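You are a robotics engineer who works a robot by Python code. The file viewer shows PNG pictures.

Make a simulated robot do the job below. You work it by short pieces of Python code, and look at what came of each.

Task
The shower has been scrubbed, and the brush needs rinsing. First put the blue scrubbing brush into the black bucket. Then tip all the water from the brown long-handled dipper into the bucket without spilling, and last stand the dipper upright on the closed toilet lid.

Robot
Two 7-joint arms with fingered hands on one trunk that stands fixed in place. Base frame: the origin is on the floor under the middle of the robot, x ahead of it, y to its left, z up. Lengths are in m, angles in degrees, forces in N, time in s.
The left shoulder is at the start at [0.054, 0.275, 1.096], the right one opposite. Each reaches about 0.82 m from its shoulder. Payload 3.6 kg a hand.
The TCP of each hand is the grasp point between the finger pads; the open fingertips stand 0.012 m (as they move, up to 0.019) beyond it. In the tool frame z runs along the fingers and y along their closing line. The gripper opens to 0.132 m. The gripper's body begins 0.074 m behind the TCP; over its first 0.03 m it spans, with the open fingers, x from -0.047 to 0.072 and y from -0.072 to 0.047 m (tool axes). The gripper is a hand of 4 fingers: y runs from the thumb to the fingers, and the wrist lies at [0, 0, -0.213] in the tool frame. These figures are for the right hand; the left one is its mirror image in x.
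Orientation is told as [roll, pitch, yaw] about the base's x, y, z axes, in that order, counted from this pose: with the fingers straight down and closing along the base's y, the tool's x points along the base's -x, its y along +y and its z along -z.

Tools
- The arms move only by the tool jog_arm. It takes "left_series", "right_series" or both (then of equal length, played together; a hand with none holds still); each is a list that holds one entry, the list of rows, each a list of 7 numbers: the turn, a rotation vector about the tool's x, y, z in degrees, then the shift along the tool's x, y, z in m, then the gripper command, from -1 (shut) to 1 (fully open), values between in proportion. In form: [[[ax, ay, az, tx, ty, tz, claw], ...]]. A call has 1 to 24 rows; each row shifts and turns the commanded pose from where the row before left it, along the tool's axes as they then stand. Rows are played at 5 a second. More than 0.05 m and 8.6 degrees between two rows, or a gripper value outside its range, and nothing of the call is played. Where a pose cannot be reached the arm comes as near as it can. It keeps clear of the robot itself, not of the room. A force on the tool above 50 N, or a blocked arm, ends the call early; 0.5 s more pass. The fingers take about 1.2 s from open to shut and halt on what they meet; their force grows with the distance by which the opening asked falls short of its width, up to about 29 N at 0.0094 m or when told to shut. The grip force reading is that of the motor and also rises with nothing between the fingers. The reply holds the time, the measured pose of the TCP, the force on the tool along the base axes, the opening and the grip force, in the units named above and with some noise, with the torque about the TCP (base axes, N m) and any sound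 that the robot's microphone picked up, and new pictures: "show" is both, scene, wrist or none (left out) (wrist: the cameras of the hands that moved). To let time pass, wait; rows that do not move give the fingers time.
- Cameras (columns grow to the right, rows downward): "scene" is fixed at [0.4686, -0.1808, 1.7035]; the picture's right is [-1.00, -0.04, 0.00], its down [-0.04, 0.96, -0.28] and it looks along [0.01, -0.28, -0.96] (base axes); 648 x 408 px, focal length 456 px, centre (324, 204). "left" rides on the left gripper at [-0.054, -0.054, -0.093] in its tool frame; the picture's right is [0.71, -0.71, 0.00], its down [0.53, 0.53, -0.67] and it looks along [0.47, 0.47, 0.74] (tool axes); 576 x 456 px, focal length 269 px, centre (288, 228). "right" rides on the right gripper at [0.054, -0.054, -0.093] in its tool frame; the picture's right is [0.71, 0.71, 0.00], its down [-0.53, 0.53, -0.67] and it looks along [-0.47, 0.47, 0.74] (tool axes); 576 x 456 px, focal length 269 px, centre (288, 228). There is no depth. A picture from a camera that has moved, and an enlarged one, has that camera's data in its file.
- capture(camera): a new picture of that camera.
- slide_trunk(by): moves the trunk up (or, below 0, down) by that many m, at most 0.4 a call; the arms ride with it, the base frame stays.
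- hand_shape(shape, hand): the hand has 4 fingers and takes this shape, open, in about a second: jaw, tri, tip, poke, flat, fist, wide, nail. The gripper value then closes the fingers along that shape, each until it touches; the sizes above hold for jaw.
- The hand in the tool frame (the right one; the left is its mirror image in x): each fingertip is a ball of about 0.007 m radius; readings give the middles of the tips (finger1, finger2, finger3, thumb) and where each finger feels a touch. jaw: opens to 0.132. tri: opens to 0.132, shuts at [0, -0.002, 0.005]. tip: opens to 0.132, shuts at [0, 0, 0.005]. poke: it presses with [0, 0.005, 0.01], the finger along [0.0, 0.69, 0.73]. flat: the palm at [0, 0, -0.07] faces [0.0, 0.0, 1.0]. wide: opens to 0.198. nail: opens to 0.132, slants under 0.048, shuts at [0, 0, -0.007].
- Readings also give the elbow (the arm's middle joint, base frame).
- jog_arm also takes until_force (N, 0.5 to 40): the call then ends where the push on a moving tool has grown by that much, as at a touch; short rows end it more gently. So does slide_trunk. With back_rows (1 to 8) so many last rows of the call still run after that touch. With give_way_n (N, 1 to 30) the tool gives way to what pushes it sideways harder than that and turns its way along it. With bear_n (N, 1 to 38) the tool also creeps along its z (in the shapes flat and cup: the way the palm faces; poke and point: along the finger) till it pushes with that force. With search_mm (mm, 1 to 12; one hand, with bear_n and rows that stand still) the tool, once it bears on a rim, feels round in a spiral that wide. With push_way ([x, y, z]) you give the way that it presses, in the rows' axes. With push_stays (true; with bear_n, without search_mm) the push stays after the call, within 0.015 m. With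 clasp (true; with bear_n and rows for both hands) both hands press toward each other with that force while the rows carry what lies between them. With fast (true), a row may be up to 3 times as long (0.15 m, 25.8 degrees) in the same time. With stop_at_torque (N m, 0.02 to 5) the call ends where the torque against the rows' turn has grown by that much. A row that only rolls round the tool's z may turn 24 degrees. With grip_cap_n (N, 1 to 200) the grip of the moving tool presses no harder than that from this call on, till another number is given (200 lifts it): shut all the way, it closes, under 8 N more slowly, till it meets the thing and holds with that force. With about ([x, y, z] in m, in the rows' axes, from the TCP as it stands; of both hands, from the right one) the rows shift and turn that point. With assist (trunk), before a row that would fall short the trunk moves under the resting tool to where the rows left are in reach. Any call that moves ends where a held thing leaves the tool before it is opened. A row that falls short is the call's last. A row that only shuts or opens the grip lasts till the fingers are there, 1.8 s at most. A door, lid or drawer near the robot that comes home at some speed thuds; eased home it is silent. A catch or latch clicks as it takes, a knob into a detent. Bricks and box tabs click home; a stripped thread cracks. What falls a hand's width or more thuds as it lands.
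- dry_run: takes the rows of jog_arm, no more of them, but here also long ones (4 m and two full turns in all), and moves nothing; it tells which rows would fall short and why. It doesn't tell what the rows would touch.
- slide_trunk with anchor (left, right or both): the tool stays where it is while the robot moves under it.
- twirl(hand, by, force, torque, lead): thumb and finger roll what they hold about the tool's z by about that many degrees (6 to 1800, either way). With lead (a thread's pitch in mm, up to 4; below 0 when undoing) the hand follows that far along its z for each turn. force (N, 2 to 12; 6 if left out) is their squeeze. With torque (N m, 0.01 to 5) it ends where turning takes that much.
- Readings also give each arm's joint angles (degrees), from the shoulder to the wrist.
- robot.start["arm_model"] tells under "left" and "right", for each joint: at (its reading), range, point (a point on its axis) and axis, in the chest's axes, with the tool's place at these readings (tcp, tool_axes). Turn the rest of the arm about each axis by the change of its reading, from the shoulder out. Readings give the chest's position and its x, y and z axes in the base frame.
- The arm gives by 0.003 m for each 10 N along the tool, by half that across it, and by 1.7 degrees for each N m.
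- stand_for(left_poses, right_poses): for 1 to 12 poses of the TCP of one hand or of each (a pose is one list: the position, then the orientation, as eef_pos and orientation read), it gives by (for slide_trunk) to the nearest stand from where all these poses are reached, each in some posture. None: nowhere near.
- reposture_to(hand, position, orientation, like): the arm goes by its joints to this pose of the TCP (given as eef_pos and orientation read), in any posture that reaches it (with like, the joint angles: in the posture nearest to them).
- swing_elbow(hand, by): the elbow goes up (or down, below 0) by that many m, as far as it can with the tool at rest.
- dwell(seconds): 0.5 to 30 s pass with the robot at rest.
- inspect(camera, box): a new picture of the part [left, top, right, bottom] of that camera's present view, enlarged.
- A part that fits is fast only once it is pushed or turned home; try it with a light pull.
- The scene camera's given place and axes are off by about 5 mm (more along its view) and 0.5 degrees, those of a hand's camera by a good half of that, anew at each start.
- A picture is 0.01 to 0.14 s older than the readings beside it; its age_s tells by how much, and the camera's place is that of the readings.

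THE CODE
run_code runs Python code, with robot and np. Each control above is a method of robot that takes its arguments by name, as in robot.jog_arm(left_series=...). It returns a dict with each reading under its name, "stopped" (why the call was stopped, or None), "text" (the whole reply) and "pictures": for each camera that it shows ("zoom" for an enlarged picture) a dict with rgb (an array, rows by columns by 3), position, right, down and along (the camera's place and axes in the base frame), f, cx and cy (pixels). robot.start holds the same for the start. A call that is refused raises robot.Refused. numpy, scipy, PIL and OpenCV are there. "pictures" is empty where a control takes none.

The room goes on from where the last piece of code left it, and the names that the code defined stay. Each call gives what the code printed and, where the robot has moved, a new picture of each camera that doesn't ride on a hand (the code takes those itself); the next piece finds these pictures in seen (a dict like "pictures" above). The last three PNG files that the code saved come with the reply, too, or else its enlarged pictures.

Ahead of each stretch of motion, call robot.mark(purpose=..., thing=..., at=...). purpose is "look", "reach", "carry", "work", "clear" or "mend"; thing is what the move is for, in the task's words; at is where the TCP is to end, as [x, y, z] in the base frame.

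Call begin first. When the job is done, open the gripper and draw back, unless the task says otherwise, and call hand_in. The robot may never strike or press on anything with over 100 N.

Request:
begin()

```text
The code runs in /workdir/runs/start0.
time: 0.0
left_eef_pos: [0.2901, -0.0017, 1.0831]
left_orientation: [0.1, -0.1, 0.0]
left_force: [-0.8, 0.5, 1.1]
left_ft_torque: [0.02, 0.03, -0.01]
left_width: 0.132
left_finger_force: 0.1
left_shape: jaw
left_fingertips: [[-0.0728, -0.0002, 0.0044], [0.0005, 0.073, 0.0045], [0.0731, 0.0002, 0.0049], [0.0002, -0.0732, 0.0063]]
left_joint angles: [111.2, 27.9, -53.6, 104.4, -64.8, 104.9, 17.1]
left_elbow: [0.3428, 0.2689, 1.2115]
right_eef_pos: [0.3359, -0.4735, 1.0916]
right_orientation: [-0.1, 0.0, 0.0]
right_force: [0.3, 0.3, 0.8]
right_ft_torque: [0.01, 0.01, -0.01]
right_width: 0.1318
right_finger_force: 0.0
right_shape: jaw
right_fingertips: [[0.0722, 0.0001, 0.0053], [-0.0006, 0.0718, 0.0053], [-0.0717, 0.0, 0.0047], [0.0001, -0.0728, 0.0051]]
right_joint angles: [56.3, 102.9, -19.7, 105.1, -65.4, 115.3, 119.5]
right_elbow: [0.0978, -0.5748, 1.1702]
trunk travel left (down, up): [-0.348, 0.327]
chest position: [0.0129, -0.0, 1.0713]
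chest axes: [[0.9979, 0.0002, -0.0642], [-0.0002, 1.0, 0.0001], [0.0642, 0.0, 0.9979]]
at 0 s; pictures: scene
```

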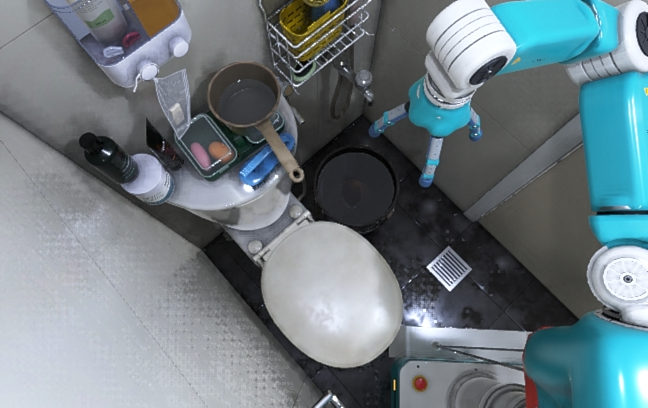

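```python
from PIL import Image
import json
print({k:(v if k not in('pictures',) else list(v)) for k,v in robot.start.items() if k!='text'})
def save(p,name,s=1):
    im=Image.fromarray(np.asarray(p['rgb']).astype(np.uint8))
    if s!=1: im=im.resize((int(im.width*s),int(im.height*s)),Image.LANCZOS)
    im.save(name)
def meta(p): return {k:(np.round(v,4).tolist() if k!='rgb' else v.shape) for k,v in p.items()}
z=robot.inspect(camera='scene',box=[130,40,420,240])
Z0=z['pictures']['zoom'];print(meta(Z0));save(Z0,'z0.png')
L0=robot.capture(camera='left')['pictures']['left'];R0=robot.capture(camera='right')['pictures']['right']
save(L0,'l0.png',1.5);save(R0,'r0.png',1.5);print(meta(L0),meta(R0))
```

```text
{'stopped': None, 'time': 0.0, 'left_eef_pos': [0.2901, -0.0017, 1.0831], 'left_orientation': [0.1, -0.1, 0.0], 'left_force': [-0.8, 0.5, 1.1], 'left_ft_torque': [0.02, 0.03, -0.01], 'left_width': 0.132, 'left_finger_force': 0.1, 'left_shape': 'jaw', 'left_fingertips': [[-0.0728, -0.0002, 0.0044], [0.0005, 0.073, 0.0045], [0.0731, 0.0002, 0.0049], [0.0002, -0.0732, 0.0063]], 'left_joint angles': [111.2, 27.9, -53.6, 104.4, -64.8, 104.9, 17.1], 'left_elbow': [0.3428, 0.2689, 1.2115], 'right_eef_pos': [0.3359, -0.4735, 1.0916], 'right_orientation': [-0.1, 0.0, 0.0], 'right_force': [0.3, 0.3, 0.8], 'right_ft_torque': [0.01, 0.01, -0.01], 'right_width': 0.1318, 'right_finger_force': 0.0, 'right_shape': 'jaw', 'right_fingertips': [[0.0722, 0.0001, 0.0053], [-0.0006, 0.0718, 0.0053], [-0.0717, 0.0, 0.0047], [0.0001, -0.0728, 0.0051]], 'right_joint angles': [56.3, 102.9, -19.7, 105.1, -65.4, 115.3, 119.5], 'right_elbow': [0.0978, -0.5748, 1.1702], 'trunk travel left (down, up)': [-0.348, 0.327], 'chest position': [0.0129, -0.0, 1.0713], 'chest axes': [[0.9979, 0.0002, -0.0642],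 [-0.0002, 1.0, 0.0001], [0.0642, 0.0, 0.9979]], 'pictures': ['scene', 'right', 'left'], 'arm_model': {'left': {'at': [111.16, 27.88, -53.58, 104.37, -64.81, 104.87, 17.13], 'range': [[-66.0, 170.0], [-23.0, 147.0], [-147.0, 147.0], [2.0, 144.0], [-164.0, 164.0], [-115.0, 115.0], [-172.0, 172.0]], 'point': [[0.0191, 0.2146, 0.0014], [0.0378, 0.2746, 0.0276], [0.1236, 0.2814, 0.0645], [0.3214, 0.2699, 0.1608], [0.3191, 0.1801, 0.1964], [0.2603, -0.0008, 0.243], [0.2638, -0.0008, 0.1881]], 'axis': [[0.0002, -0.9554, -0.2955], [-0.3617, -0.2755, 0.8906], [-0.9161, -0.0724, -0.3944], [0.3939, -0.3473, -0.851], [0.3004, 0.9237, -0.2379], [0.9537, -0.2944, 0.0614], [-0.0642, 0.0, 0.9979]], 'slides': [False, False, False, False, False, False, False], 'tcp': [0.2739, -0.0008, 0.0305], 'tool_axes': [[-0.9979, -0.0002, -0.0642], [-0.0002, 1.0, -0.0001], [0.0642, 0.0, -0.9979]]}, 'right': {'at': [56.3, 102.95, -19.69, 105.15, -65.45, 115.28, 119.5], 'range': [[-66.0, 170.0], [-23.0, 147.0], [-147.0, 147.0], [2.0, 144.0], [-164.0, 164.0], [-115.0, 115.0], [-172.0, 172.0]], 'point': [[0.0191, -0.2145, 0.0015], [0.0358, -0.2799, 0.01], [0.0416, -0.3702, 0.034], [0.0783, -0.5751, 0.1062], [0.156, -0.5597, 0.1617], [0.3044, -0.4725, 0.2551], [0.3079, -0.4725, 0.2002]], 'axis': [[-0.0002, -0.9553, 0.2956], [-0.5543, -0.2459, -0.7952], [0.0613, -0.9648, 0.2556], [-0.5947, 0.1703, 0.7857], [0.7577, 0.4453, 0.477], [-0.4915, 0.8703, -0.0318], [0.0646, 0.0, -0.9979]], 'slides': [False, False, False, False, False, False, False], 'tcp': [0.3182, -0.4725, 0.0426], 'tool_axes': [[-0.9979, -0.0001, -0.0646], [-0.0001, 1.0, 0.0], [0.0646, 0.0, -0.9979]]}}}
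{'position': [0.4686, -0.1808, 1.7035], 'right': [-0.9991, -0.0414, 0.0], 'down': [-0.0398, 0.9604, -0.2756], 'along': [0.0114, -0.2754, -0.9613], 'f': 930.8, 'cx': 424.0, 'cy': 334.6, 'age_s': 0.1, 'rgb': (408, 648, 3)}
{'position': [0.3448, -0.0554, 1.1743], 'right': [-0.7055, -0.7087, 0.0003], 'down': [-0.5265, 0.5245, 0.6691], 'along': [-0.4743, 0.472, -0.7431], 'f': 268.9, 'cx': 288.0, 'cy': 228.0, 'age_s': 0.019, 'rgb': (456, 576, 3)} {'position': [0.2823, -0.5255, 1.1836], 'right': [-0.7079, 0.7063, 0.0011], 'down': [0.5256, 0.5257, 0.6689], 'along': [0.4718, 0.4742, -0.7433], 'f': 268.9, 'cx': 288.0, 'cy': 228.0, 'age_s': 0.026, 'rgb': (456, 576, 3)}
at 0 s; pictures: z0.png, l0.png, r0.png
```

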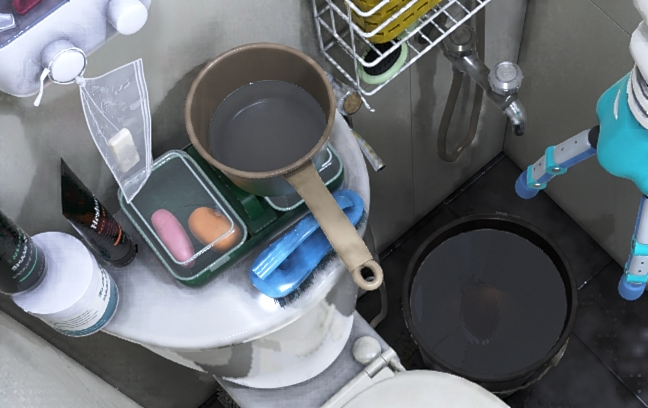

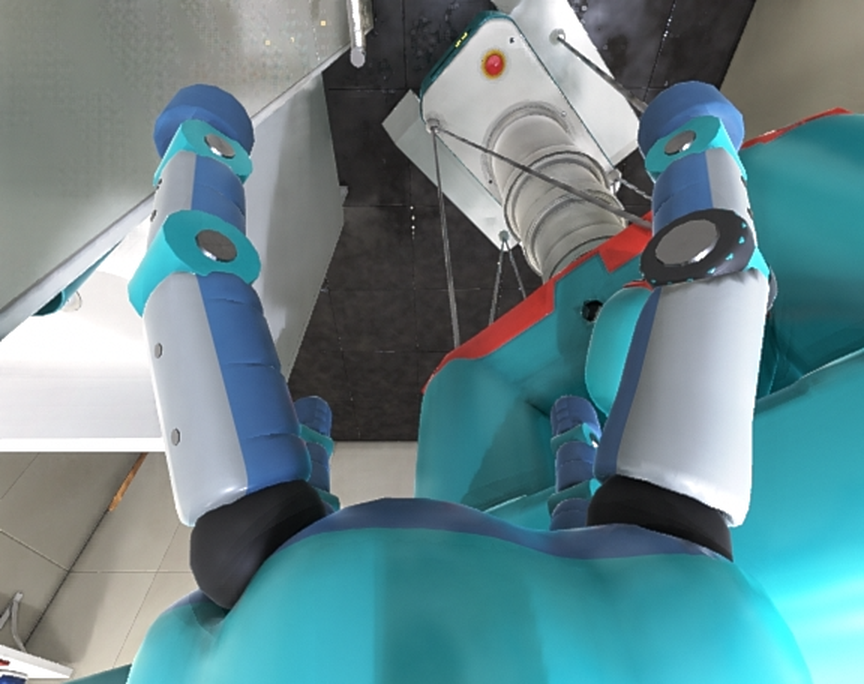

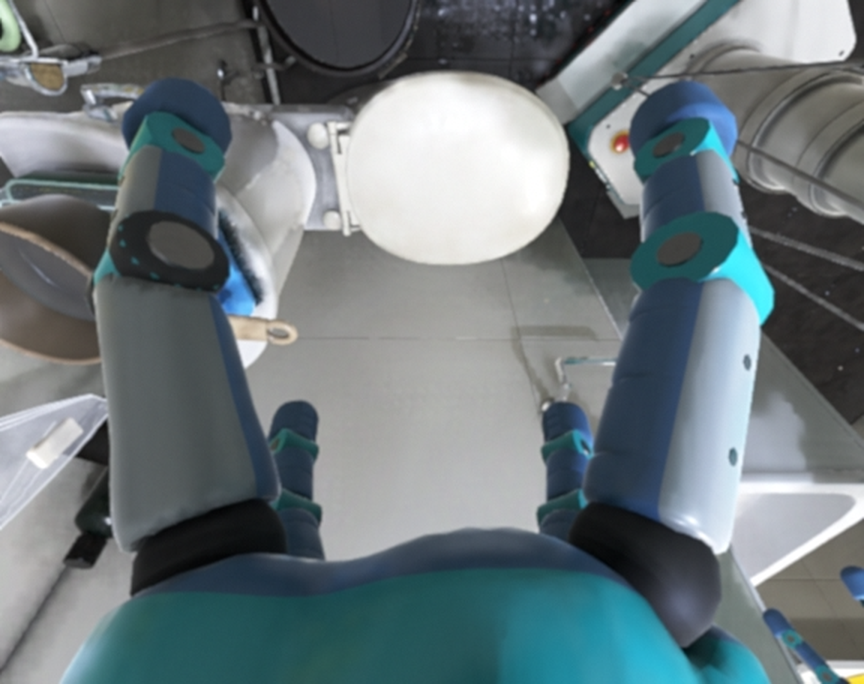

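```python
S0=robot.start['pictures']['scene']
def insp(cam,box,name,s=1.6):
    p=robot.inspect(camera=cam,box=box)['pictures']['zoom'];save(p,name,s);print(name,meta(p));return p
Za=insp('scene',[200,120,320,200],'za.png',2)
Zb=insp('scene',[170,50,340,160],'zb.png',2)
Zc=insp('right',[0,100,220,274],'zc.png',2)
```

```text
za.png {'position': [0.4686, -0.1808, 1.7035], 'right': [-0.9991, -0.0414, 0.0], 'down': [-0.0398, 0.9604, -0.2756], 'along': [0.0114, -0.2754, -0.9613], 'f': 2327.0, 'cx': 650.4, 'cy': 428.4, 'age_s': 0.1, 'rgb': (408, 648, 3)}
zb.png {'position': [0.4686, -0.1808, 1.7035], 'right': [-0.9991, -0.0414, 0.0], 'down': [-0.0398, 0.9604, -0.2756], 'along': [0.0114, -0.2754, -0.9613], 'f': 1692.4, 'cx': 579.9, 'cy': 571.2, 'age_s': 0.1, 'rgb': (408, 648, 3)}
zc.png {'position': [0.2823, -0.5255, 1.1836], 'right': [-0.7079, 0.7063, 0.0011], 'down': [0.5256, 0.5257, 0.6689], 'along': [0.4718, 0.4742, -0.7433], 'f': 704.0, 'cx': 754.0, 'cy': 335.3, 'age_s': 0.026, 'rgb': (456, 576, 3)}
at 0 s; pictures: za.png, zb.png, zc.png
```

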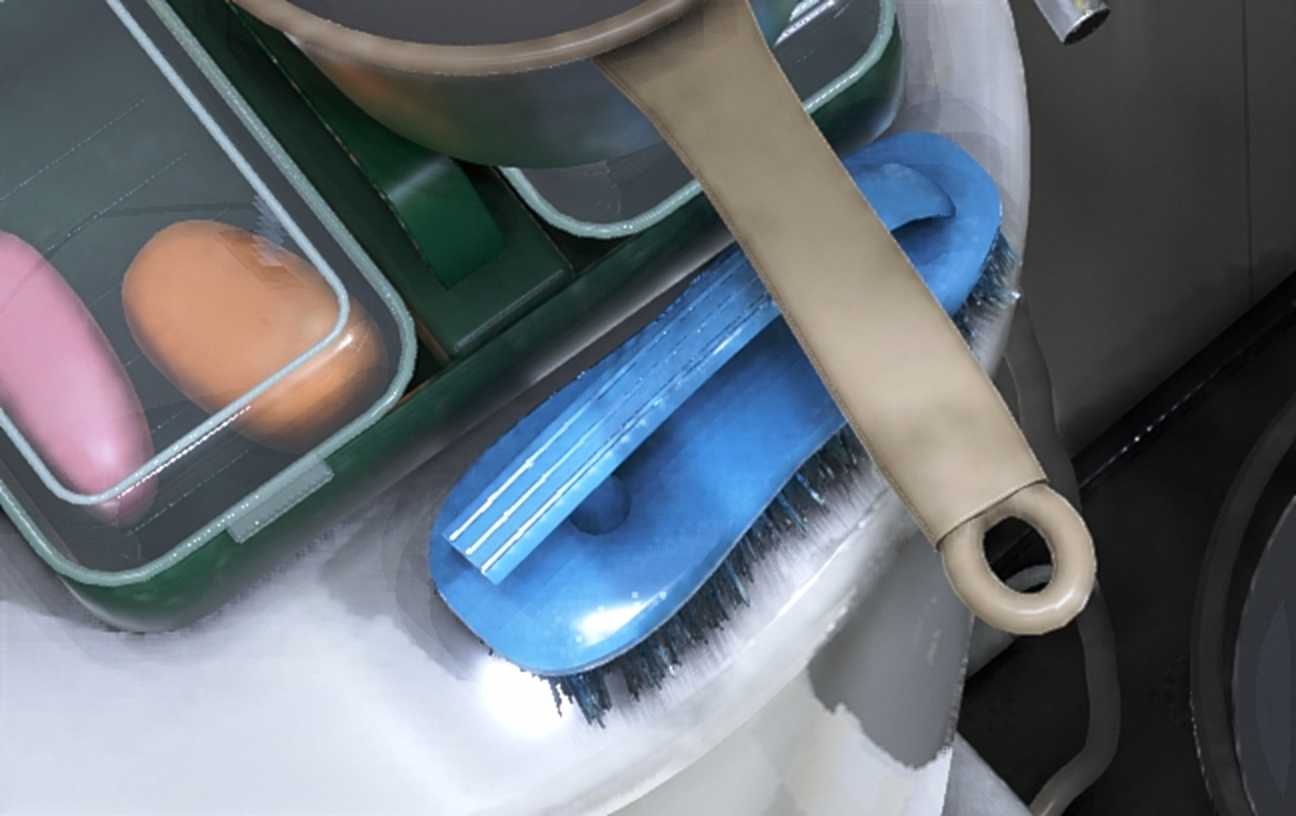

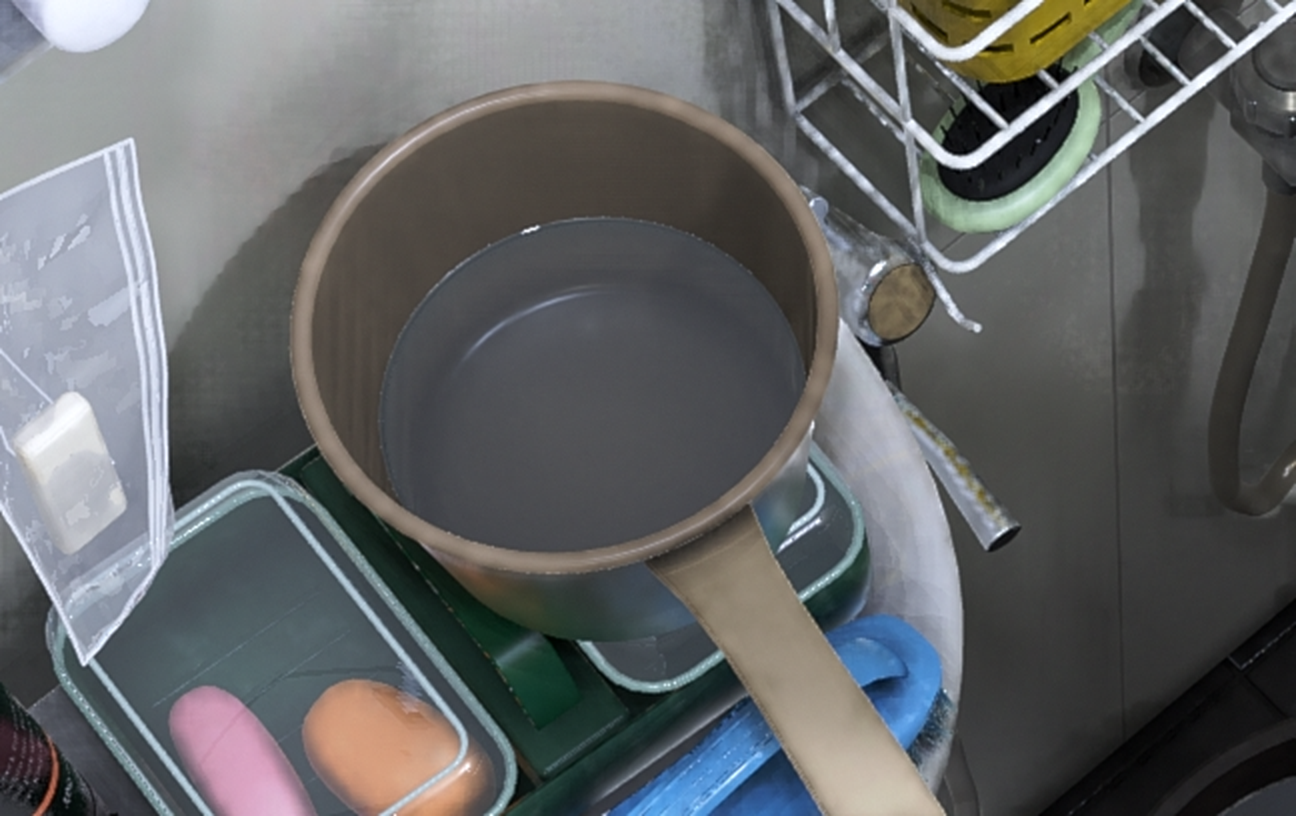

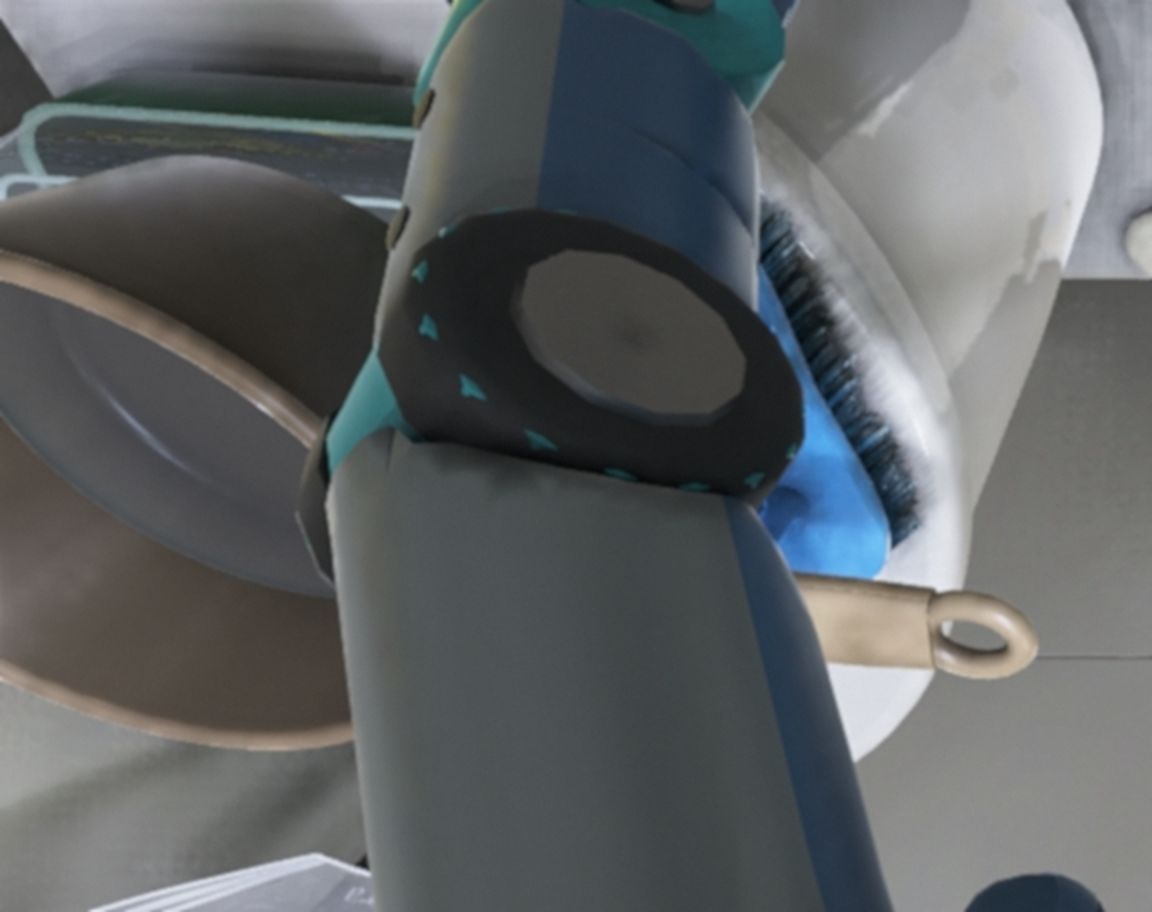

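```python
def ray(p,u,v,s=1):
    # u,v in the coordinates of a picture saved at scale s
    u=u/s;v=v/s
    d=np.array(p['along'])+np.array(p['right'])*(u-p['cx'])/p['f']+np.array(p['down'])*(v-p['cy'])/p['f']
    return np.array(p['position'],float),d/np.linalg.norm(d)
def tri(*rays):
    A=np.zeros((3,3));b=np.zeros(3)
    for o,d in rays:
        M=np.eye(3)-np.outer(d,d);A+=M;b+=M@o
    x=np.linalg.solve(A,b)
    return np.round(x,4),[round(float(np.linalg.norm(np.cross(x-o,d))),4) for o,d in rays]
def atz(r,z):
    o,d=r;return np.round(o+d*(z-o[2])/d[2],4)
def proj(p,X,s=1):
    X=np.atleast_2d(X)-np.array(p['position'])
    w=X@np.array(p['along'])
    return np.stack([p['cx']+p['f']*(X@np.array(p['right']))/w,p['cy']+p['f']*(X@np.array(p['down']))/w],1)*s
print('ring',tri(ray(Za,1018,555,2),ray(Zc,975,635,2)))
print('handle end corner a',tri(ray(Za,1046,481,2),ray(Zc,932,590,2)))
print('handle end corner b',tri(ray(Za,938,547,2),ray(Zc,932,668,2)))
print('brush bump',tri(ray(Za,600,503,2),ray(Zc,780,510,2)))
print('hinge knob1',tri(ray(Z0,367,350),ray(R0,318,134,1.5)))
print('hinge knob2',tri(ray(S0,255,246),ray(R0,332,218,1.5)))
Zd=insp('scene',[280,130,440,240],'zd.png',2)
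Ze=insp('right',[140,0,400,200],'ze.png',2)
Zf=insp('scene',[190,190,480,390],'zf.png',2)
```

```text
ring (array([ 0.5308, -0.4587,  0.9229]), [0.0007, 0.0007])
handle end corner a (array([ 0.5266, -0.4732,  0.9219]), [0.0005, 0.0005])
handle end corner b (array([ 0.5455, -0.4601,  0.9243]), [0.0017, 0.0017])
brush bump (array([ 0.6238, -0.5028,  0.8223]), [0.0014, 0.0014])
hinge knob1 (array([ 0.5644, -0.523 ,  0.4174]), [0.0, 0.0])
hinge knob2 (array([ 0.6747, -0.4154,  0.4184]), [0.0011, 0.0011])
zd.png {'position': [0.4686, -0.1808, 1.7035], 'right': [-0.9991, -0.0414, 0.0], 'down': [-0.0398, 0.9604, -0.2756], 'along': [0.0114, -0.2754, -0.9613], 'f': 1692.4, 'cx': 190.5, 'cy': 274.5, 'age_s': 0.1, 'rgb': (408, 648, 3)}
ze.png {'position': [0.2823, -0.5255, 1.1836], 'right': [-0.7079, 0.7063, 0.0011], 'down': [0.5256, 0.5257, 0.6689], 'along': [0.4718, 0.4742, -0.7433], 'f': 595.7, 'cx': 327.9, 'cy': 505.1, 'age_s': 0.026, 'rgb': (456, 576, 3)}
zf.png {'position': [0.4686, -0.1808, 1.7035], 'right': [-0.9991, -0.0414, 0.0], 'down': [-0.0398, 0.9604, -0.2756], 'along': [0.0114, -0.2754, -0.9613], 'f': 930.8, 'cx': 301.6, 'cy': 28.6, 'age_s': 0.1, 'rgb': (408, 648, 3)}
at 0 s; pictures: zd.png, ze.png, zf.png
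```

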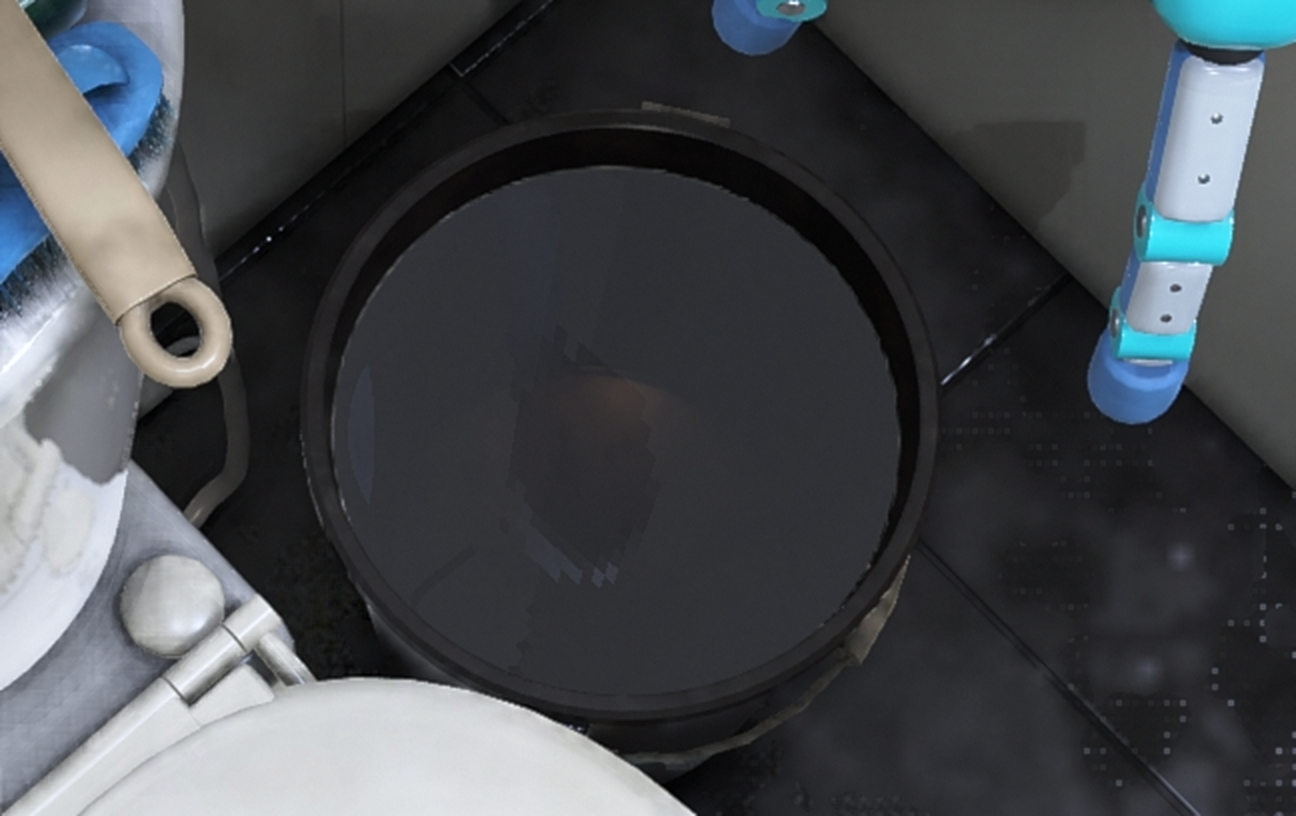

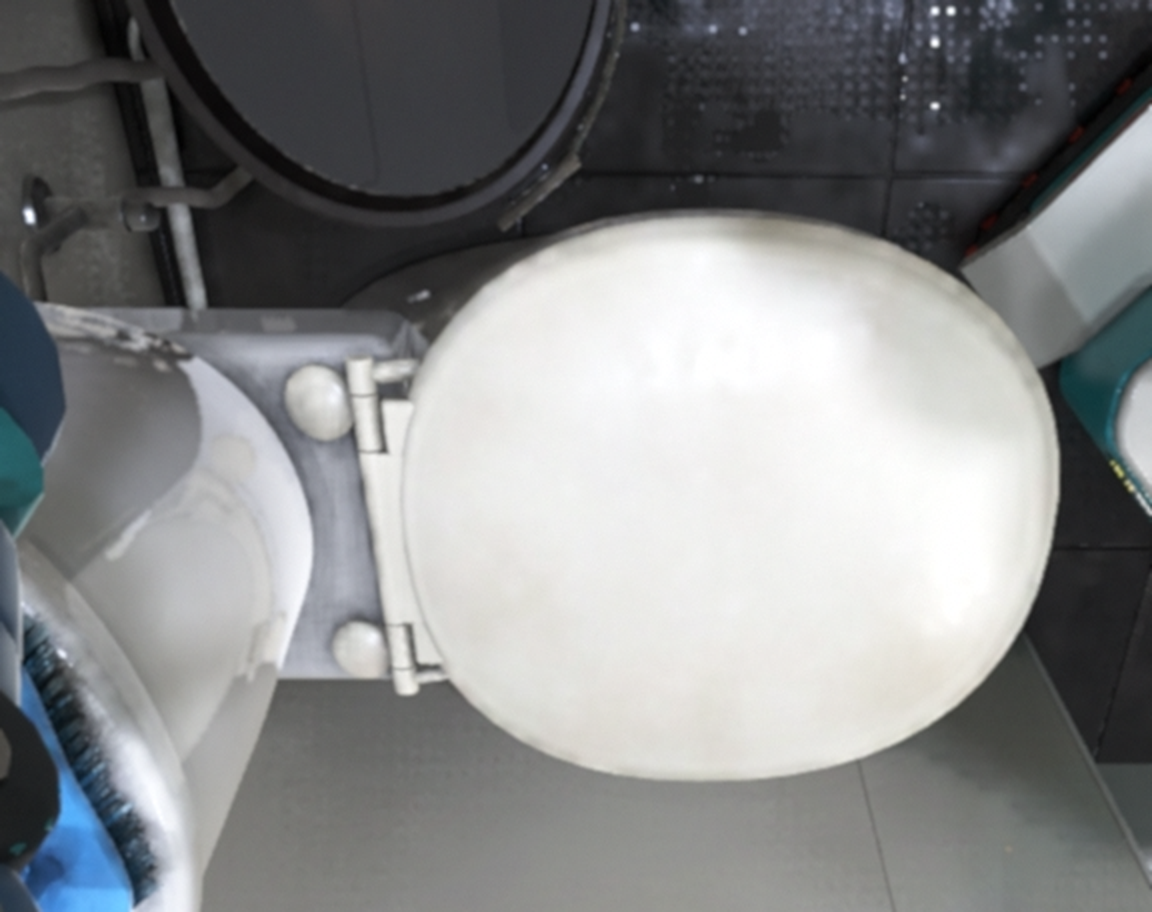

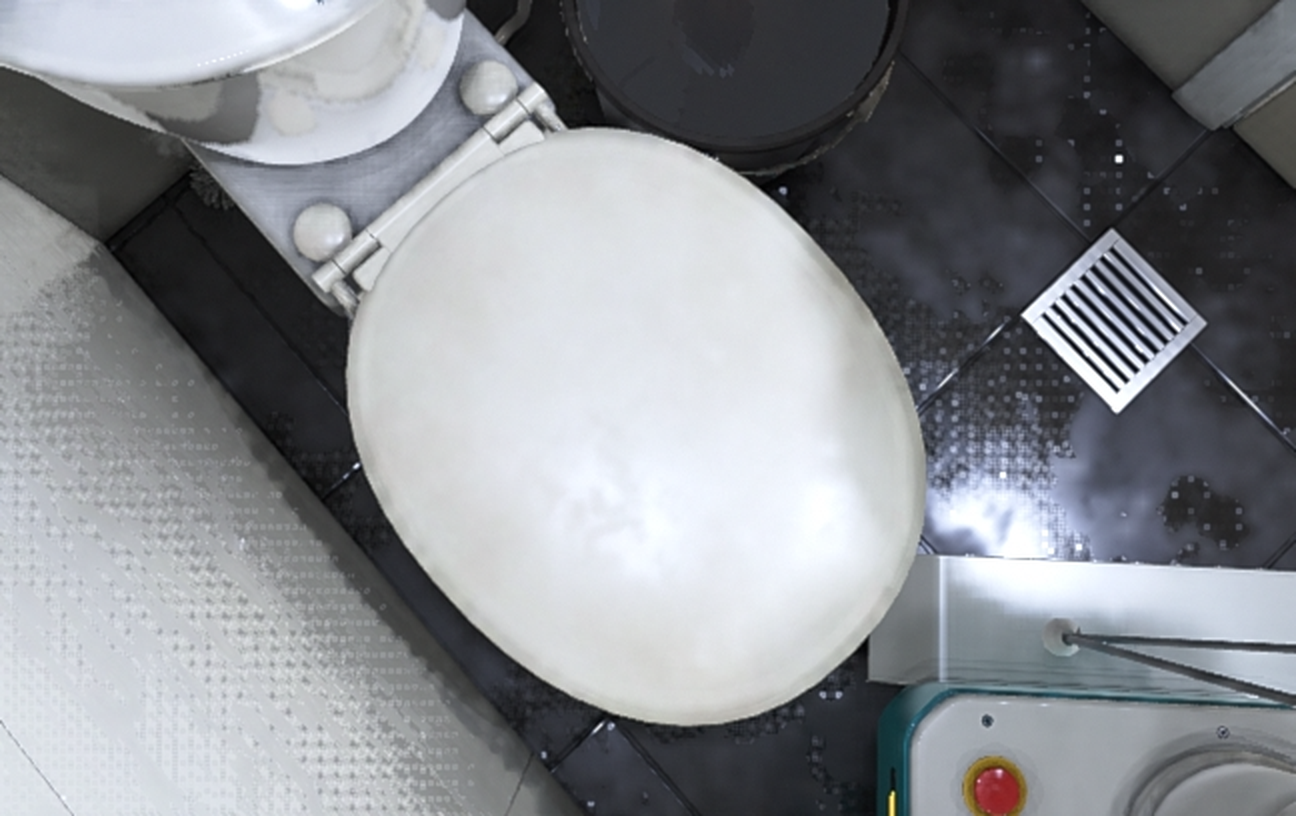

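```python
from scipy.optimize import least_squares
def fitcirc(obs,x0):
    def res(x):
        r=[]
        for p,pts,s in obs:
            for u,v in pts:
                o,d=ray(p,u,v,s);P=o+d*(x[2]-o[2])/d[2]
                r.append(np.hypot(P[0]-x[0],P[1]-x[1])-x[3])
        return r
    f=least_squares(res,x0);return np.round(f.x,4),np.round(np.abs(f.fun).max(),4)
print('dipper rim outer',fitcirc([(Zb,[(290,340),(575,80),(838,320),(560,573),(400,140),(750,135),(760,495),(370,505)],2),(Zc,[(0,250),(150,307),(300,410),(0,680),(150,735),(280,750)],2)],[.63,-.6,.92,.08]))
print('dipper water',fitcirc([(Zb,[(380,410),(600,216),(803,370),(440,280),(730,255)],2),(Zc,[(0,412),(100,500),(200,565),(310,597)],2)],[.63,-.6,.88,.07]))
print('bucket rim outer',fitcirc([(Zd,[(301,420),(620,110),(940,400),(620,720),(400,190),(850,200),(380,620),(850,630)],2),(Ze,[(135,10),(200,130),(300,205),(400,226),(500,200),(590,90),(610,20)],2)],[.38,-.63,.3,.13]))
print('bucket water',fitcirc([(Zd,[(335,420),(610,166),(900,440),(420,238),(800,240),(850,595)],2),(Ze,[(172,0),(230,105),(300,168),(390,196),(480,175),(560,90),(593,0)],2)],[.38,-.63,.3,.13]))
lidS=[(347,380),(370,280),(450,190),(590,127),(720,157),(830,265),(900,370),(926,480),(900,595),(820,682),(700,725),(560,690),(450,600),(380,500)]
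lidR=[(402,480),(430,350),(520,265),(620,222),(730,210),(860,235),(970,290),(1040,380),(1059,470),(1030,610),(950,705),(850,760),(720,780),(580,765),(470,700),(420,600)]
import cv2
for z in [.40,.42,.43,.44,.45,.46,.48]:
    a=np.array([atz(ray(Zf,u,v,2),z)[:2] for u,v in lidS],np.float32);b=np.array([atz(ray(Ze,u,v,2),z)[:2] for u,v in lidR],np.float32)
    print(z,[np.round(np.array(e),3) for e in cv2.fitEllipse(a*1000)],[np.round(np.array(e),3) for e in cv2.fitEllipse(b*1000)])
```

```text
dipper rim outer (array([ 0.6388, -0.6159,  0.9271,  0.0707]), np.float64(0.0011))
dipper water (array([ 0.6396, -0.6158,  0.88  ,  0.0582]), np.float64(0.0019))
bucket rim outer (array([ 0.3859, -0.6385,  0.339 ,  0.1363]), np.float64(0.0028))
bucket water (array([ 0.3862, -0.6364,  0.3143,  0.1217]), np.float64(0.0017))
0.4 [array([ 450.789, -298.781]), array([358.215, 431.165]), np.float64(43.239)] [array([ 457.063, -286.083]), array([366.807, 431.945]), np.float64(44.772)]
0.42 [array([ 451.041, -296.949]), array([352.736, 424.522]), np.float64(43.23)] [array([ 452.622, -292.211]), array([357.488, 420.841]), np.float64(44.699)]
0.43 [array([ 451.201, -296.066]), array([349.975, 421.259]), np.float64(43.259)] [array([ 450.375, -295.256]), array([352.783, 415.333]), np.float64(44.729)]
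0.44 [array([ 451.32 , -295.139]), array([347.199, 417.973]), np.float64(43.277)] [array([ 448.17 , -298.319]), array([348.022, 409.92 ]), np.float64(44.693)]
0.45 [array([ 451.476, -294.259]), array([344.496, 414.646]), np.float64(43.244)] [array([ 445.907, -301.36 ]), array([343.364, 404.326]), np.float64(44.755)]
0.46 [array([ 451.591, -293.359]), array([341.753, 411.296]), np.float64(43.253)] [array([ 443.686, -304.437]), array([338.714, 398.834]), np.float64(44.728)]
0.48 [array([ 451.873, -291.541]), array([336.208, 404.751]), np.float64(43.263)] [array([ 439.25 , -310.525]), array([329.373, 387.822]), np.float64(44.727)]
at 0 s; pictures: none, as the robot has not moved
```

```python
Zg=insp('scene',[240,0,420,130],'zg.png',2)
Zh=insp('right',[0,0,170,135],'zh.png',2)
Zi=insp('scene',[60,0,260,220],'zi.png',2)
for n,(u,v) in dict(cl=(204,250),cr=(363,113),rw=(470,220),lw=(325,392)).items(): print(n,atz(ray(S0,u,v),0))
```

```text
zg.png {'position': [0.4686, -0.1808, 1.7035], 'right': [-0.9991, -0.0414, 0.0], 'down': [-0.0398, 0.9604, -0.2756], 'along': [0.0114, -0.2754, -0.9613], 'f': 1432.0, 'cx': 305.2, 'cy': 640.2, 'age_s': 0.1, 'rgb': (408, 648, 3)}
zh.png {'position': [0.2823, -0.5255, 1.1836], 'right': [-0.7079, 0.7063, 0.0011], 'down': [0.5256, 0.5257, 0.6689], 'along': [0.4718, 0.4742, -0.7433], 'f': 908.2, 'cx': 972.8, 'cy': 770.1, 'age_s': 0.026, 'rgb': (456, 576, 3)}
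zi.png {'position': [0.4686, -0.1808, 1.7035], 'right': [-0.9991, -0.0414, 0.0], 'down': [-0.0398, 0.9604, -0.2756], 'along': [0.0114, -0.2754, -0.9613], 'f': 846.2, 'cx': 600.9, 'cy': 378.3, 'age_s': 0.1, 'rgb': (408, 648, 3)}
cl [ 0.9339 -0.4696  0.    ]
cr [ 0.3444 -1.0651  0.    ]
rw [-0.0747 -0.6281  0.    ]
lw [0.4572 0.0097 0.    ]
at 0 s; pictures: zg.png, zh.png, zi.png
```

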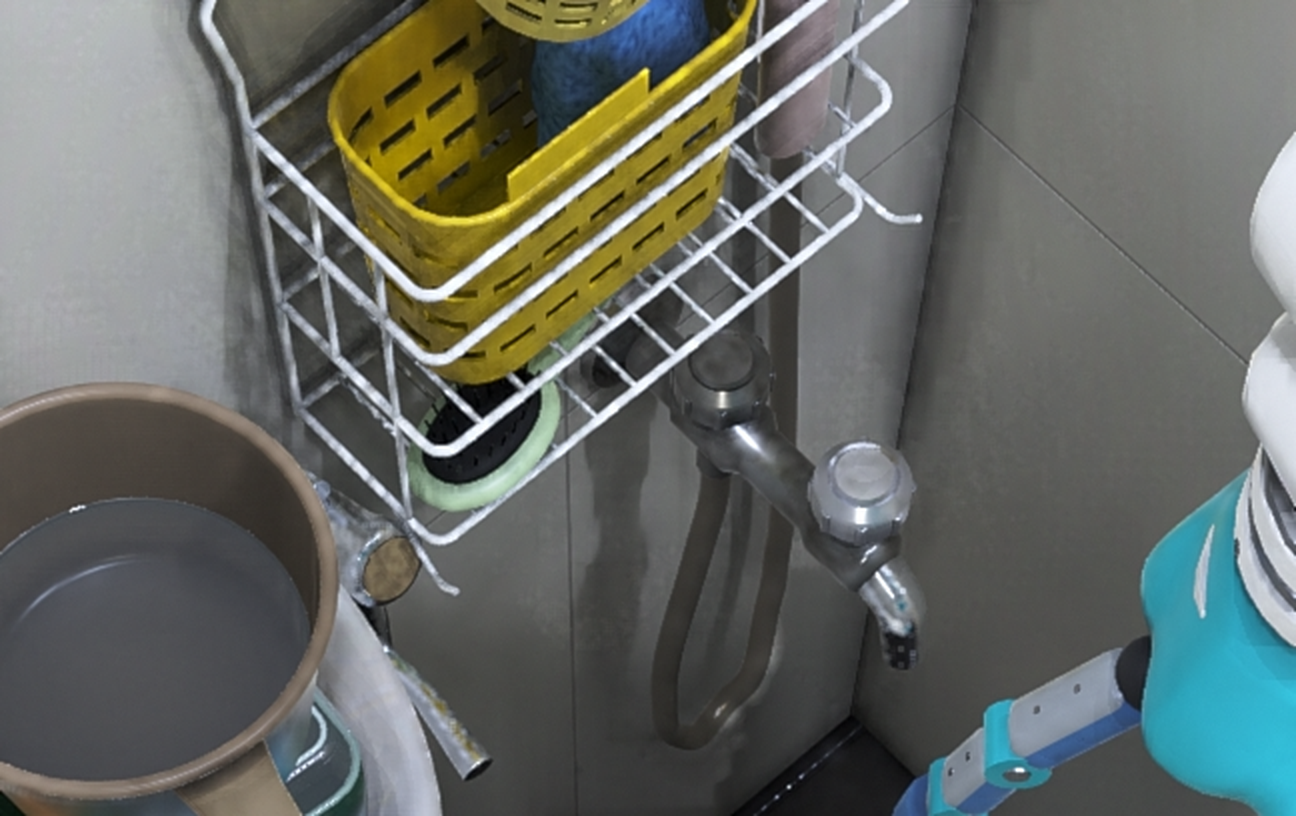

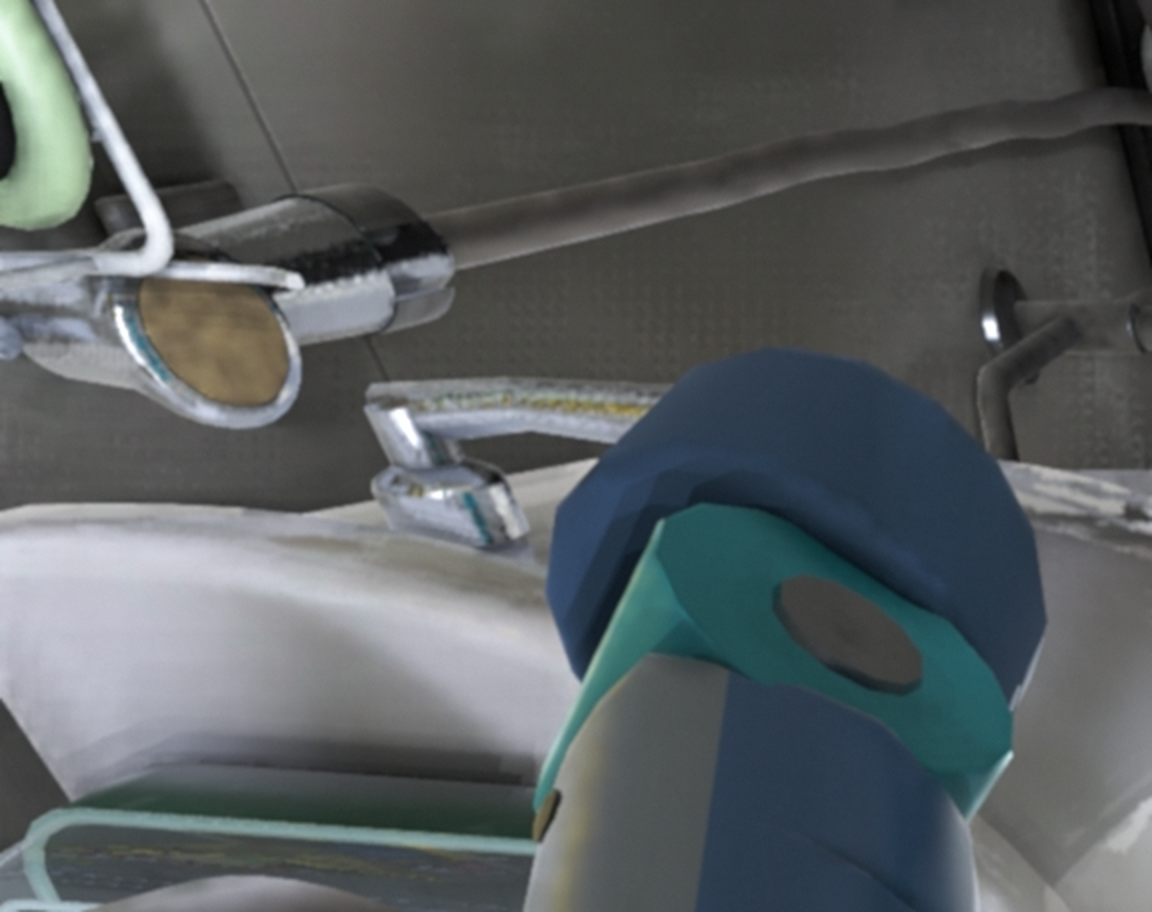

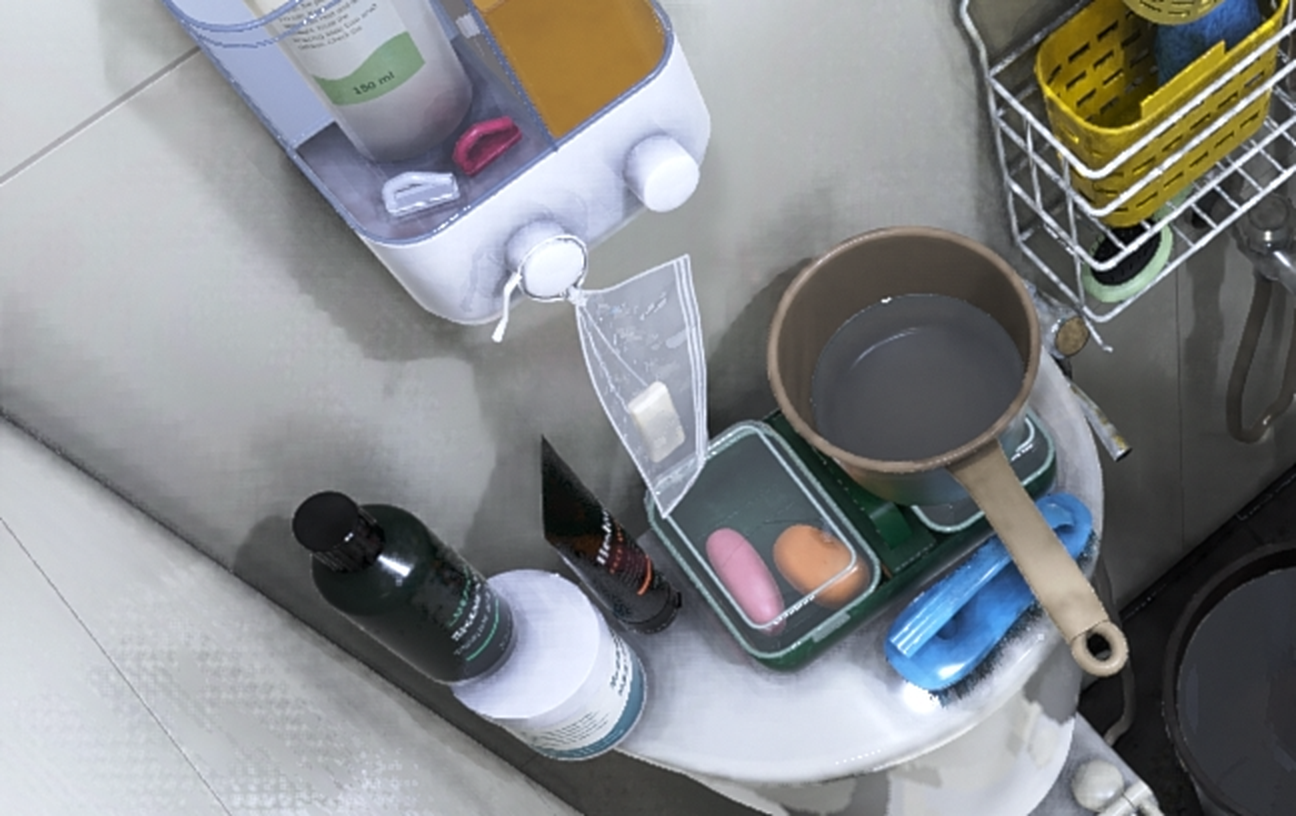

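```python
C0=np.array([0.3444,-1.0651,0]);U=np.array([0.7035,0.7107,0]);V=np.array([-0.7107,0.7035,0]);ZZ=np.array([0,0,1.])
def room(P): P=np.array(P)-C0; return np.round([P@U,P@V,P[2]],3)
def base(u,v,z): return C0+u*U+v*V+z*ZZ
def atv(r,v):
    o,d=r;t=(v-(o-C0)@V)/(d@V);return o+t*d
for n,t in dict(rackcorner=tri(ray(Zg,440,541,2),ray(Zh,160,262,2)),hook=tri(ray(Zg,456,591,2),ray(Zh,298,283,2)),spray=tri(ray(Zg,388,568,2),ray(Zh,215,340,2)),
  brushcorner=tri(ray(Za,560,672,2),ray(Zc,888,560,2)),bristle=tri(ray(Za,600,724,2),ray(Zc,918,525,2)),soap=tri(ray(Zb,70,470,2),ray(R0,55,443,1.5))).items(): print(n,t,room(t[0]))
print('tap base',room(atv(ray(Zg,610,350,2),0)))
for z in(.65,.7,.75,.8): print('tap tip',z,room(atz(ray(Zg,900,665,2),z)),'knob',room(atz(ray(Zg,865,475,2),z+.06)))
print('rack back low',room(atv(ray(Zg,300,408,2),0.0)))
print('cup',room([.6388,-.6159,.927]),'ring',room([.5308,-.4587,.923]),'bucket',room([.386,-.638,.339]),'lid',room([.451,-.296,.43]))
for n,(u,v) in dict(leftend=(450,610),leftfront=(560,672),leftback=(440,520),rightend=(980,170),rightback=(920,135),rightfront=(1000,225),frontwide=(700,590),frontwaist=(820,450),backwide=(560,400)).items(): print(n,atz(ray(Za,u,v,2),.818),room(atz(ray(Za,u,v,2),.818)))
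for z in (.84,.85,.86):
  print(z,[ (n,room(atz(ray(Za,u,v,2),z)).tolist()) for n,(u,v) in dict(tipb=(443,537),tipf=(497,582),midb=(720,255),midf=(775,310)).items()])
for n,(u,v) in dict(rootL=(640,108),rootR=(775,60),midL=(760,275),midR=(870,205),endL=(938,547),endR=(1046,481)).items(): print(n,atz(ray(Za,u,v,2),.922),room(atz(ray(Za,u,v,2),.922)))
for n,(u,v) in dict(boxfl=(110,580),boxfr=(880,50),boxmid=(610,235)).items(): print(n,room(atz(ray(Za,u,v,2),.825)))
```

```text
rackcorner (array([ 0.5536, -0.7263,  0.7707]), [0.0003, 0.0003]) [0.388 0.09  0.771]
hook (array([ 0.5476, -0.7135,  0.7571]), [0.0006, 0.0006]) [0.393 0.103 0.757]
spray (array([ 0.574 , -0.7253,  0.751 ]), [0.0007, 0.0007]) [0.403 0.076 0.751]
brushcorner (array([ 0.6299, -0.4687,  0.811 ]), [0.0004, 0.0004]) [0.625 0.217 0.811]
bristle (array([ 0.6249, -0.4651,  0.7925]), [0.0011, 0.0011]) [0.624 0.223 0.792]
soap (array([ 0.7431, -0.5454,  0.9735]), [0.0001, 0.0001]) [0.65  0.082 0.974]
tap base [0.22  0.    0.623]
tap tip 0.65 [0.246 0.202 0.65 ] knob [0.225 0.152 0.71 ]
tap tip 0.7 [0.268 0.218 0.7  ] knob [0.249 0.172 0.76 ]
tap tip 0.75 [0.29  0.233 0.75 ] knob [0.274 0.191 0.81 ]
tap tip 0.8 [0.313 0.249 0.8  ] knob [0.299 0.21  0.86 ]
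rack back low [ 0.381 -0.     0.748]
cup [0.526 0.107 0.927] ring [0.562 0.294 0.923] bucket [0.333 0.271 0.339] lid [0.622 0.465 0.43 ]
leftend [ 0.6521 -0.479   0.818 ] [0.633 0.194 0.818]
leftfront [ 0.6289 -0.4668  0.818 ] [0.625 0.219 0.818]
leftback [ 0.6559 -0.498   0.818 ] [0.622 0.178 0.818]
rightend [ 0.5515 -0.5793  0.818 ] [0.491 0.195 0.818]
rightback [ 0.5643 -0.5866  0.818 ] [0.495 0.18  0.818]
rightfront [ 0.5466 -0.5672  0.818 ] [0.496 0.207 0.818]
frontwide [ 0.6022 -0.4853  0.818 ] [0.593 0.225 0.818]
frontwaist [ 0.5802 -0.5163  0.818 ] [0.556 0.218 0.818]
backwide [ 0.6338 -0.5249  0.818 ] [0.588 0.174 0.818]
0.84 [('tipb', [0.626, 0.19, 0.84]), ('tipf', [0.625, 0.204, 0.84]), ('midb', [0.547, 0.181, 0.84]), ('midf', [0.547, 0.198, 0.84])]
0.85 [('tipb', [0.627, 0.194, 0.85]), ('tipf', [0.626, 0.208, 0.85]), ('midb', [0.549, 0.185, 0.85]), ('midf', [0.549, 0.202, 0.85])]
0.86 [('tipb', [0.628, 0.198, 0.86]), ('tipf', [0.627, 0.212, 0.86]), ('midb', [0.551, 0.19, 0.86]), ('midf', [0.551, 0.206, 0.86])]
rootL [ 0.6047 -0.5422  0.922 ] [0.555 0.183 0.922]
rootR [ 0.5807 -0.5528  0.922 ] [0.53  0.192 0.922]
midL [ 0.5803 -0.5102  0.922 ] [0.56  0.223 0.922]
midR [ 0.5613 -0.5247  0.922 ] [0.537 0.226 0.922]
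endL [ 0.5448 -0.4594  0.922 ] [0.571 0.284 0.922]
endR [ 0.5263 -0.4726  0.922 ] [0.549 0.288 0.922]
boxfl [0.679 0.145 0.825]
boxfr [0.49  0.163 0.825]
boxmid [0.558 0.157 0.825]
at 0 s; pictures: none, as the robot has not moved
```

```python
from scipy.spatial.transform import Rotation as Rot, Slerp
R_REF=np.diag([-1.,1,-1])
def ori2R(o): return Rot.from_euler('xyz',o,degrees=True).as_matrix()@R_REF
def R2ori(R): return Rot.from_matrix(R@R_REF.T).as_euler('xyz',degrees=True)
AM=robot.start['arm_model']['right']
def fk(q,st):
    Cp=np.array(st['chest position']);Ca=np.array(st['chest axes']).T
    T=np.eye(4);pts=[]
    for i in range(7):
        p=np.array(AM['point'][i]);a=np.array(AM['axis'][i]);a=a/np.linalg.norm(a)
        pts.append(Cp+Ca@(T[:3,:3]@p+T[:3,3]))
        Ri=Rot.from_rotvec(a*np.radians(q[i]-AM['at'][i])).as_matrix()
        Ti=np.eye(4);Ti[:3,:3]=Ri;Ti[:3,3]=p-Ri@p;T=T@Ti
    return Cp+Ca@(T[:3,:3]@np.array(AM['tcp'])+T[:3,3]),Ca@T[:3,:3]@np.array(AM['tool_axes']).T,pts
rng=np.array(AM['range'])
def ik(P,R,q0,st,w=1e-4):
    def res(q):
        p,r,_=fk(q,st)
        return np.r_[(p-P)*10,Rot.from_matrix(r@R.T).as_rotvec()*2,(q-q0)*w*10]
    f=least_squares(res,np.clip(q0,rng[:,0]+.1,rng[:,1]-.1),bounds=(rng[:,0],rng[:,1]))
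    p,r,pts=fk(f.x,st);return f.x,np.linalg.norm(p-P),np.degrees(np.linalg.norm(Rot.from_matrix(r@R.T).as_rotvec())),pts
def nrm(v): v=np.array(v,float);return v/np.linalg.norm(v)
def rv(u,v,z): return u*U+v*V+z*ZZ
def frame(z,cam,roll=0):
    # tool frame with its z along z and the camera's diagonal (+x,-y) toward cam; then rolled about z
    z=nrm(z);c=nrm(cam-z*(cam@z));s=np.cross(z,c)
    x=(c+s)/2**.5;y=np.cross(z,x)
    return np.stack([x,y,z],1)@Rot.from_euler('z',roll,degrees=True).as_matrix()
ST=robot.start
q0=np.array(ST['right_joint angles']);p,r,pts=fk(q0,ST);print(p,np.round(r,2),[room(x) for x in pts])
def row(P0,R0,P1,R1,g): return list(np.degrees(Rot.from_matrix(R0.T@R1).as_rotvec()))+list(R0.T@(P1-P0))+[g]
Pc=np.array(ST['right_eef_pos']);Rc=ori2R(ST['right_orientation'])
Pb=base(.598,.198,.842);Rb=frame(rv(-np.tan(np.radians(18)),-np.tan(np.radians(25)),-1),-V)
q,e,a,pts=ik(Pb,Rb,q0,ST);print(np.round(q),e,a,room(pts[3]),room(pts[5]))
print(robot.dry_run(right_series=[[row(Pc,Rc,Pb,Rb,0)]])['text'])
H=nrm([-.567,.824,0]);Nn=np.cross(H,ZZ)
Pd=np.array([.6388,-.6159,.92])+H*.12
for nm,c in dict(up=ZZ,tail=H,down=-ZZ,cup=-H).items():
    Rd=frame(Nn,c);q,e,a,pts=ik(Pd,Rd,np.array([50,50,0,60,0,50,0.]),ST);print(nm,np.round(q),round(e,4),round(a,1),room(pts[3]),room(pts[5]))
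print(robot.stand_for(right_poses=[list(base(.333,.28,.33))+list(R2ori(Rb))])['text'])
```

```text
[ 0.33332349 -0.47229018  1.09321083] [[-1. -0. -0.]
 [-0.  1.  0.]
 [ 0.  0. -1.]] [array([0.385, 0.82 , 1.072]), array([0.35 , 0.762, 1.079]), array([0.291, 0.693, 1.102]), array([0.175, 0.52 , 1.172]), array([0.243, 0.473, 1.222]), array([0.413, 0.425, 1.306]), array([0.413, 0.425, 1.251])]
[  76.   51.  -71.   51. -120.   86.   13.] 0.0007872311209574491 0.21144744619484981 [0.427 0.457 1.059] [0.657 0.285 1.027]
every row is in reach
right fingertips at the last pose, as now bent (base frame): [[0.627, -0.564, 0.874], [0.552, -0.508, 0.835], [0.62, -0.439, 0.804], [0.696, -0.495, 0.843]]
up [  17.   52.   12.   70.  -50.   53. -125.] 0.0002 0.1 [0.23  0.532 0.899] [0.34  0.264 0.921]
tail [ 27.  80. -41.  70.  21.  45. 105.] 0.0001 0.1 [0.196 0.495 1.021] [0.34  0.265 0.92 ]
down [ 20.  73. -22.  70.  -1.  44.  29.] 0.0001 0.1 [0.194 0.506 0.982] [0.34  0.264 0.92 ]
cup [ 16.  61.  -2.  69. -30.  47. -44.] 0.0001 0.0 [0.208 0.521 0.933] [0.34  0.264 0.92 ]
by: -0.3
at 0 s; pictures: scene
```

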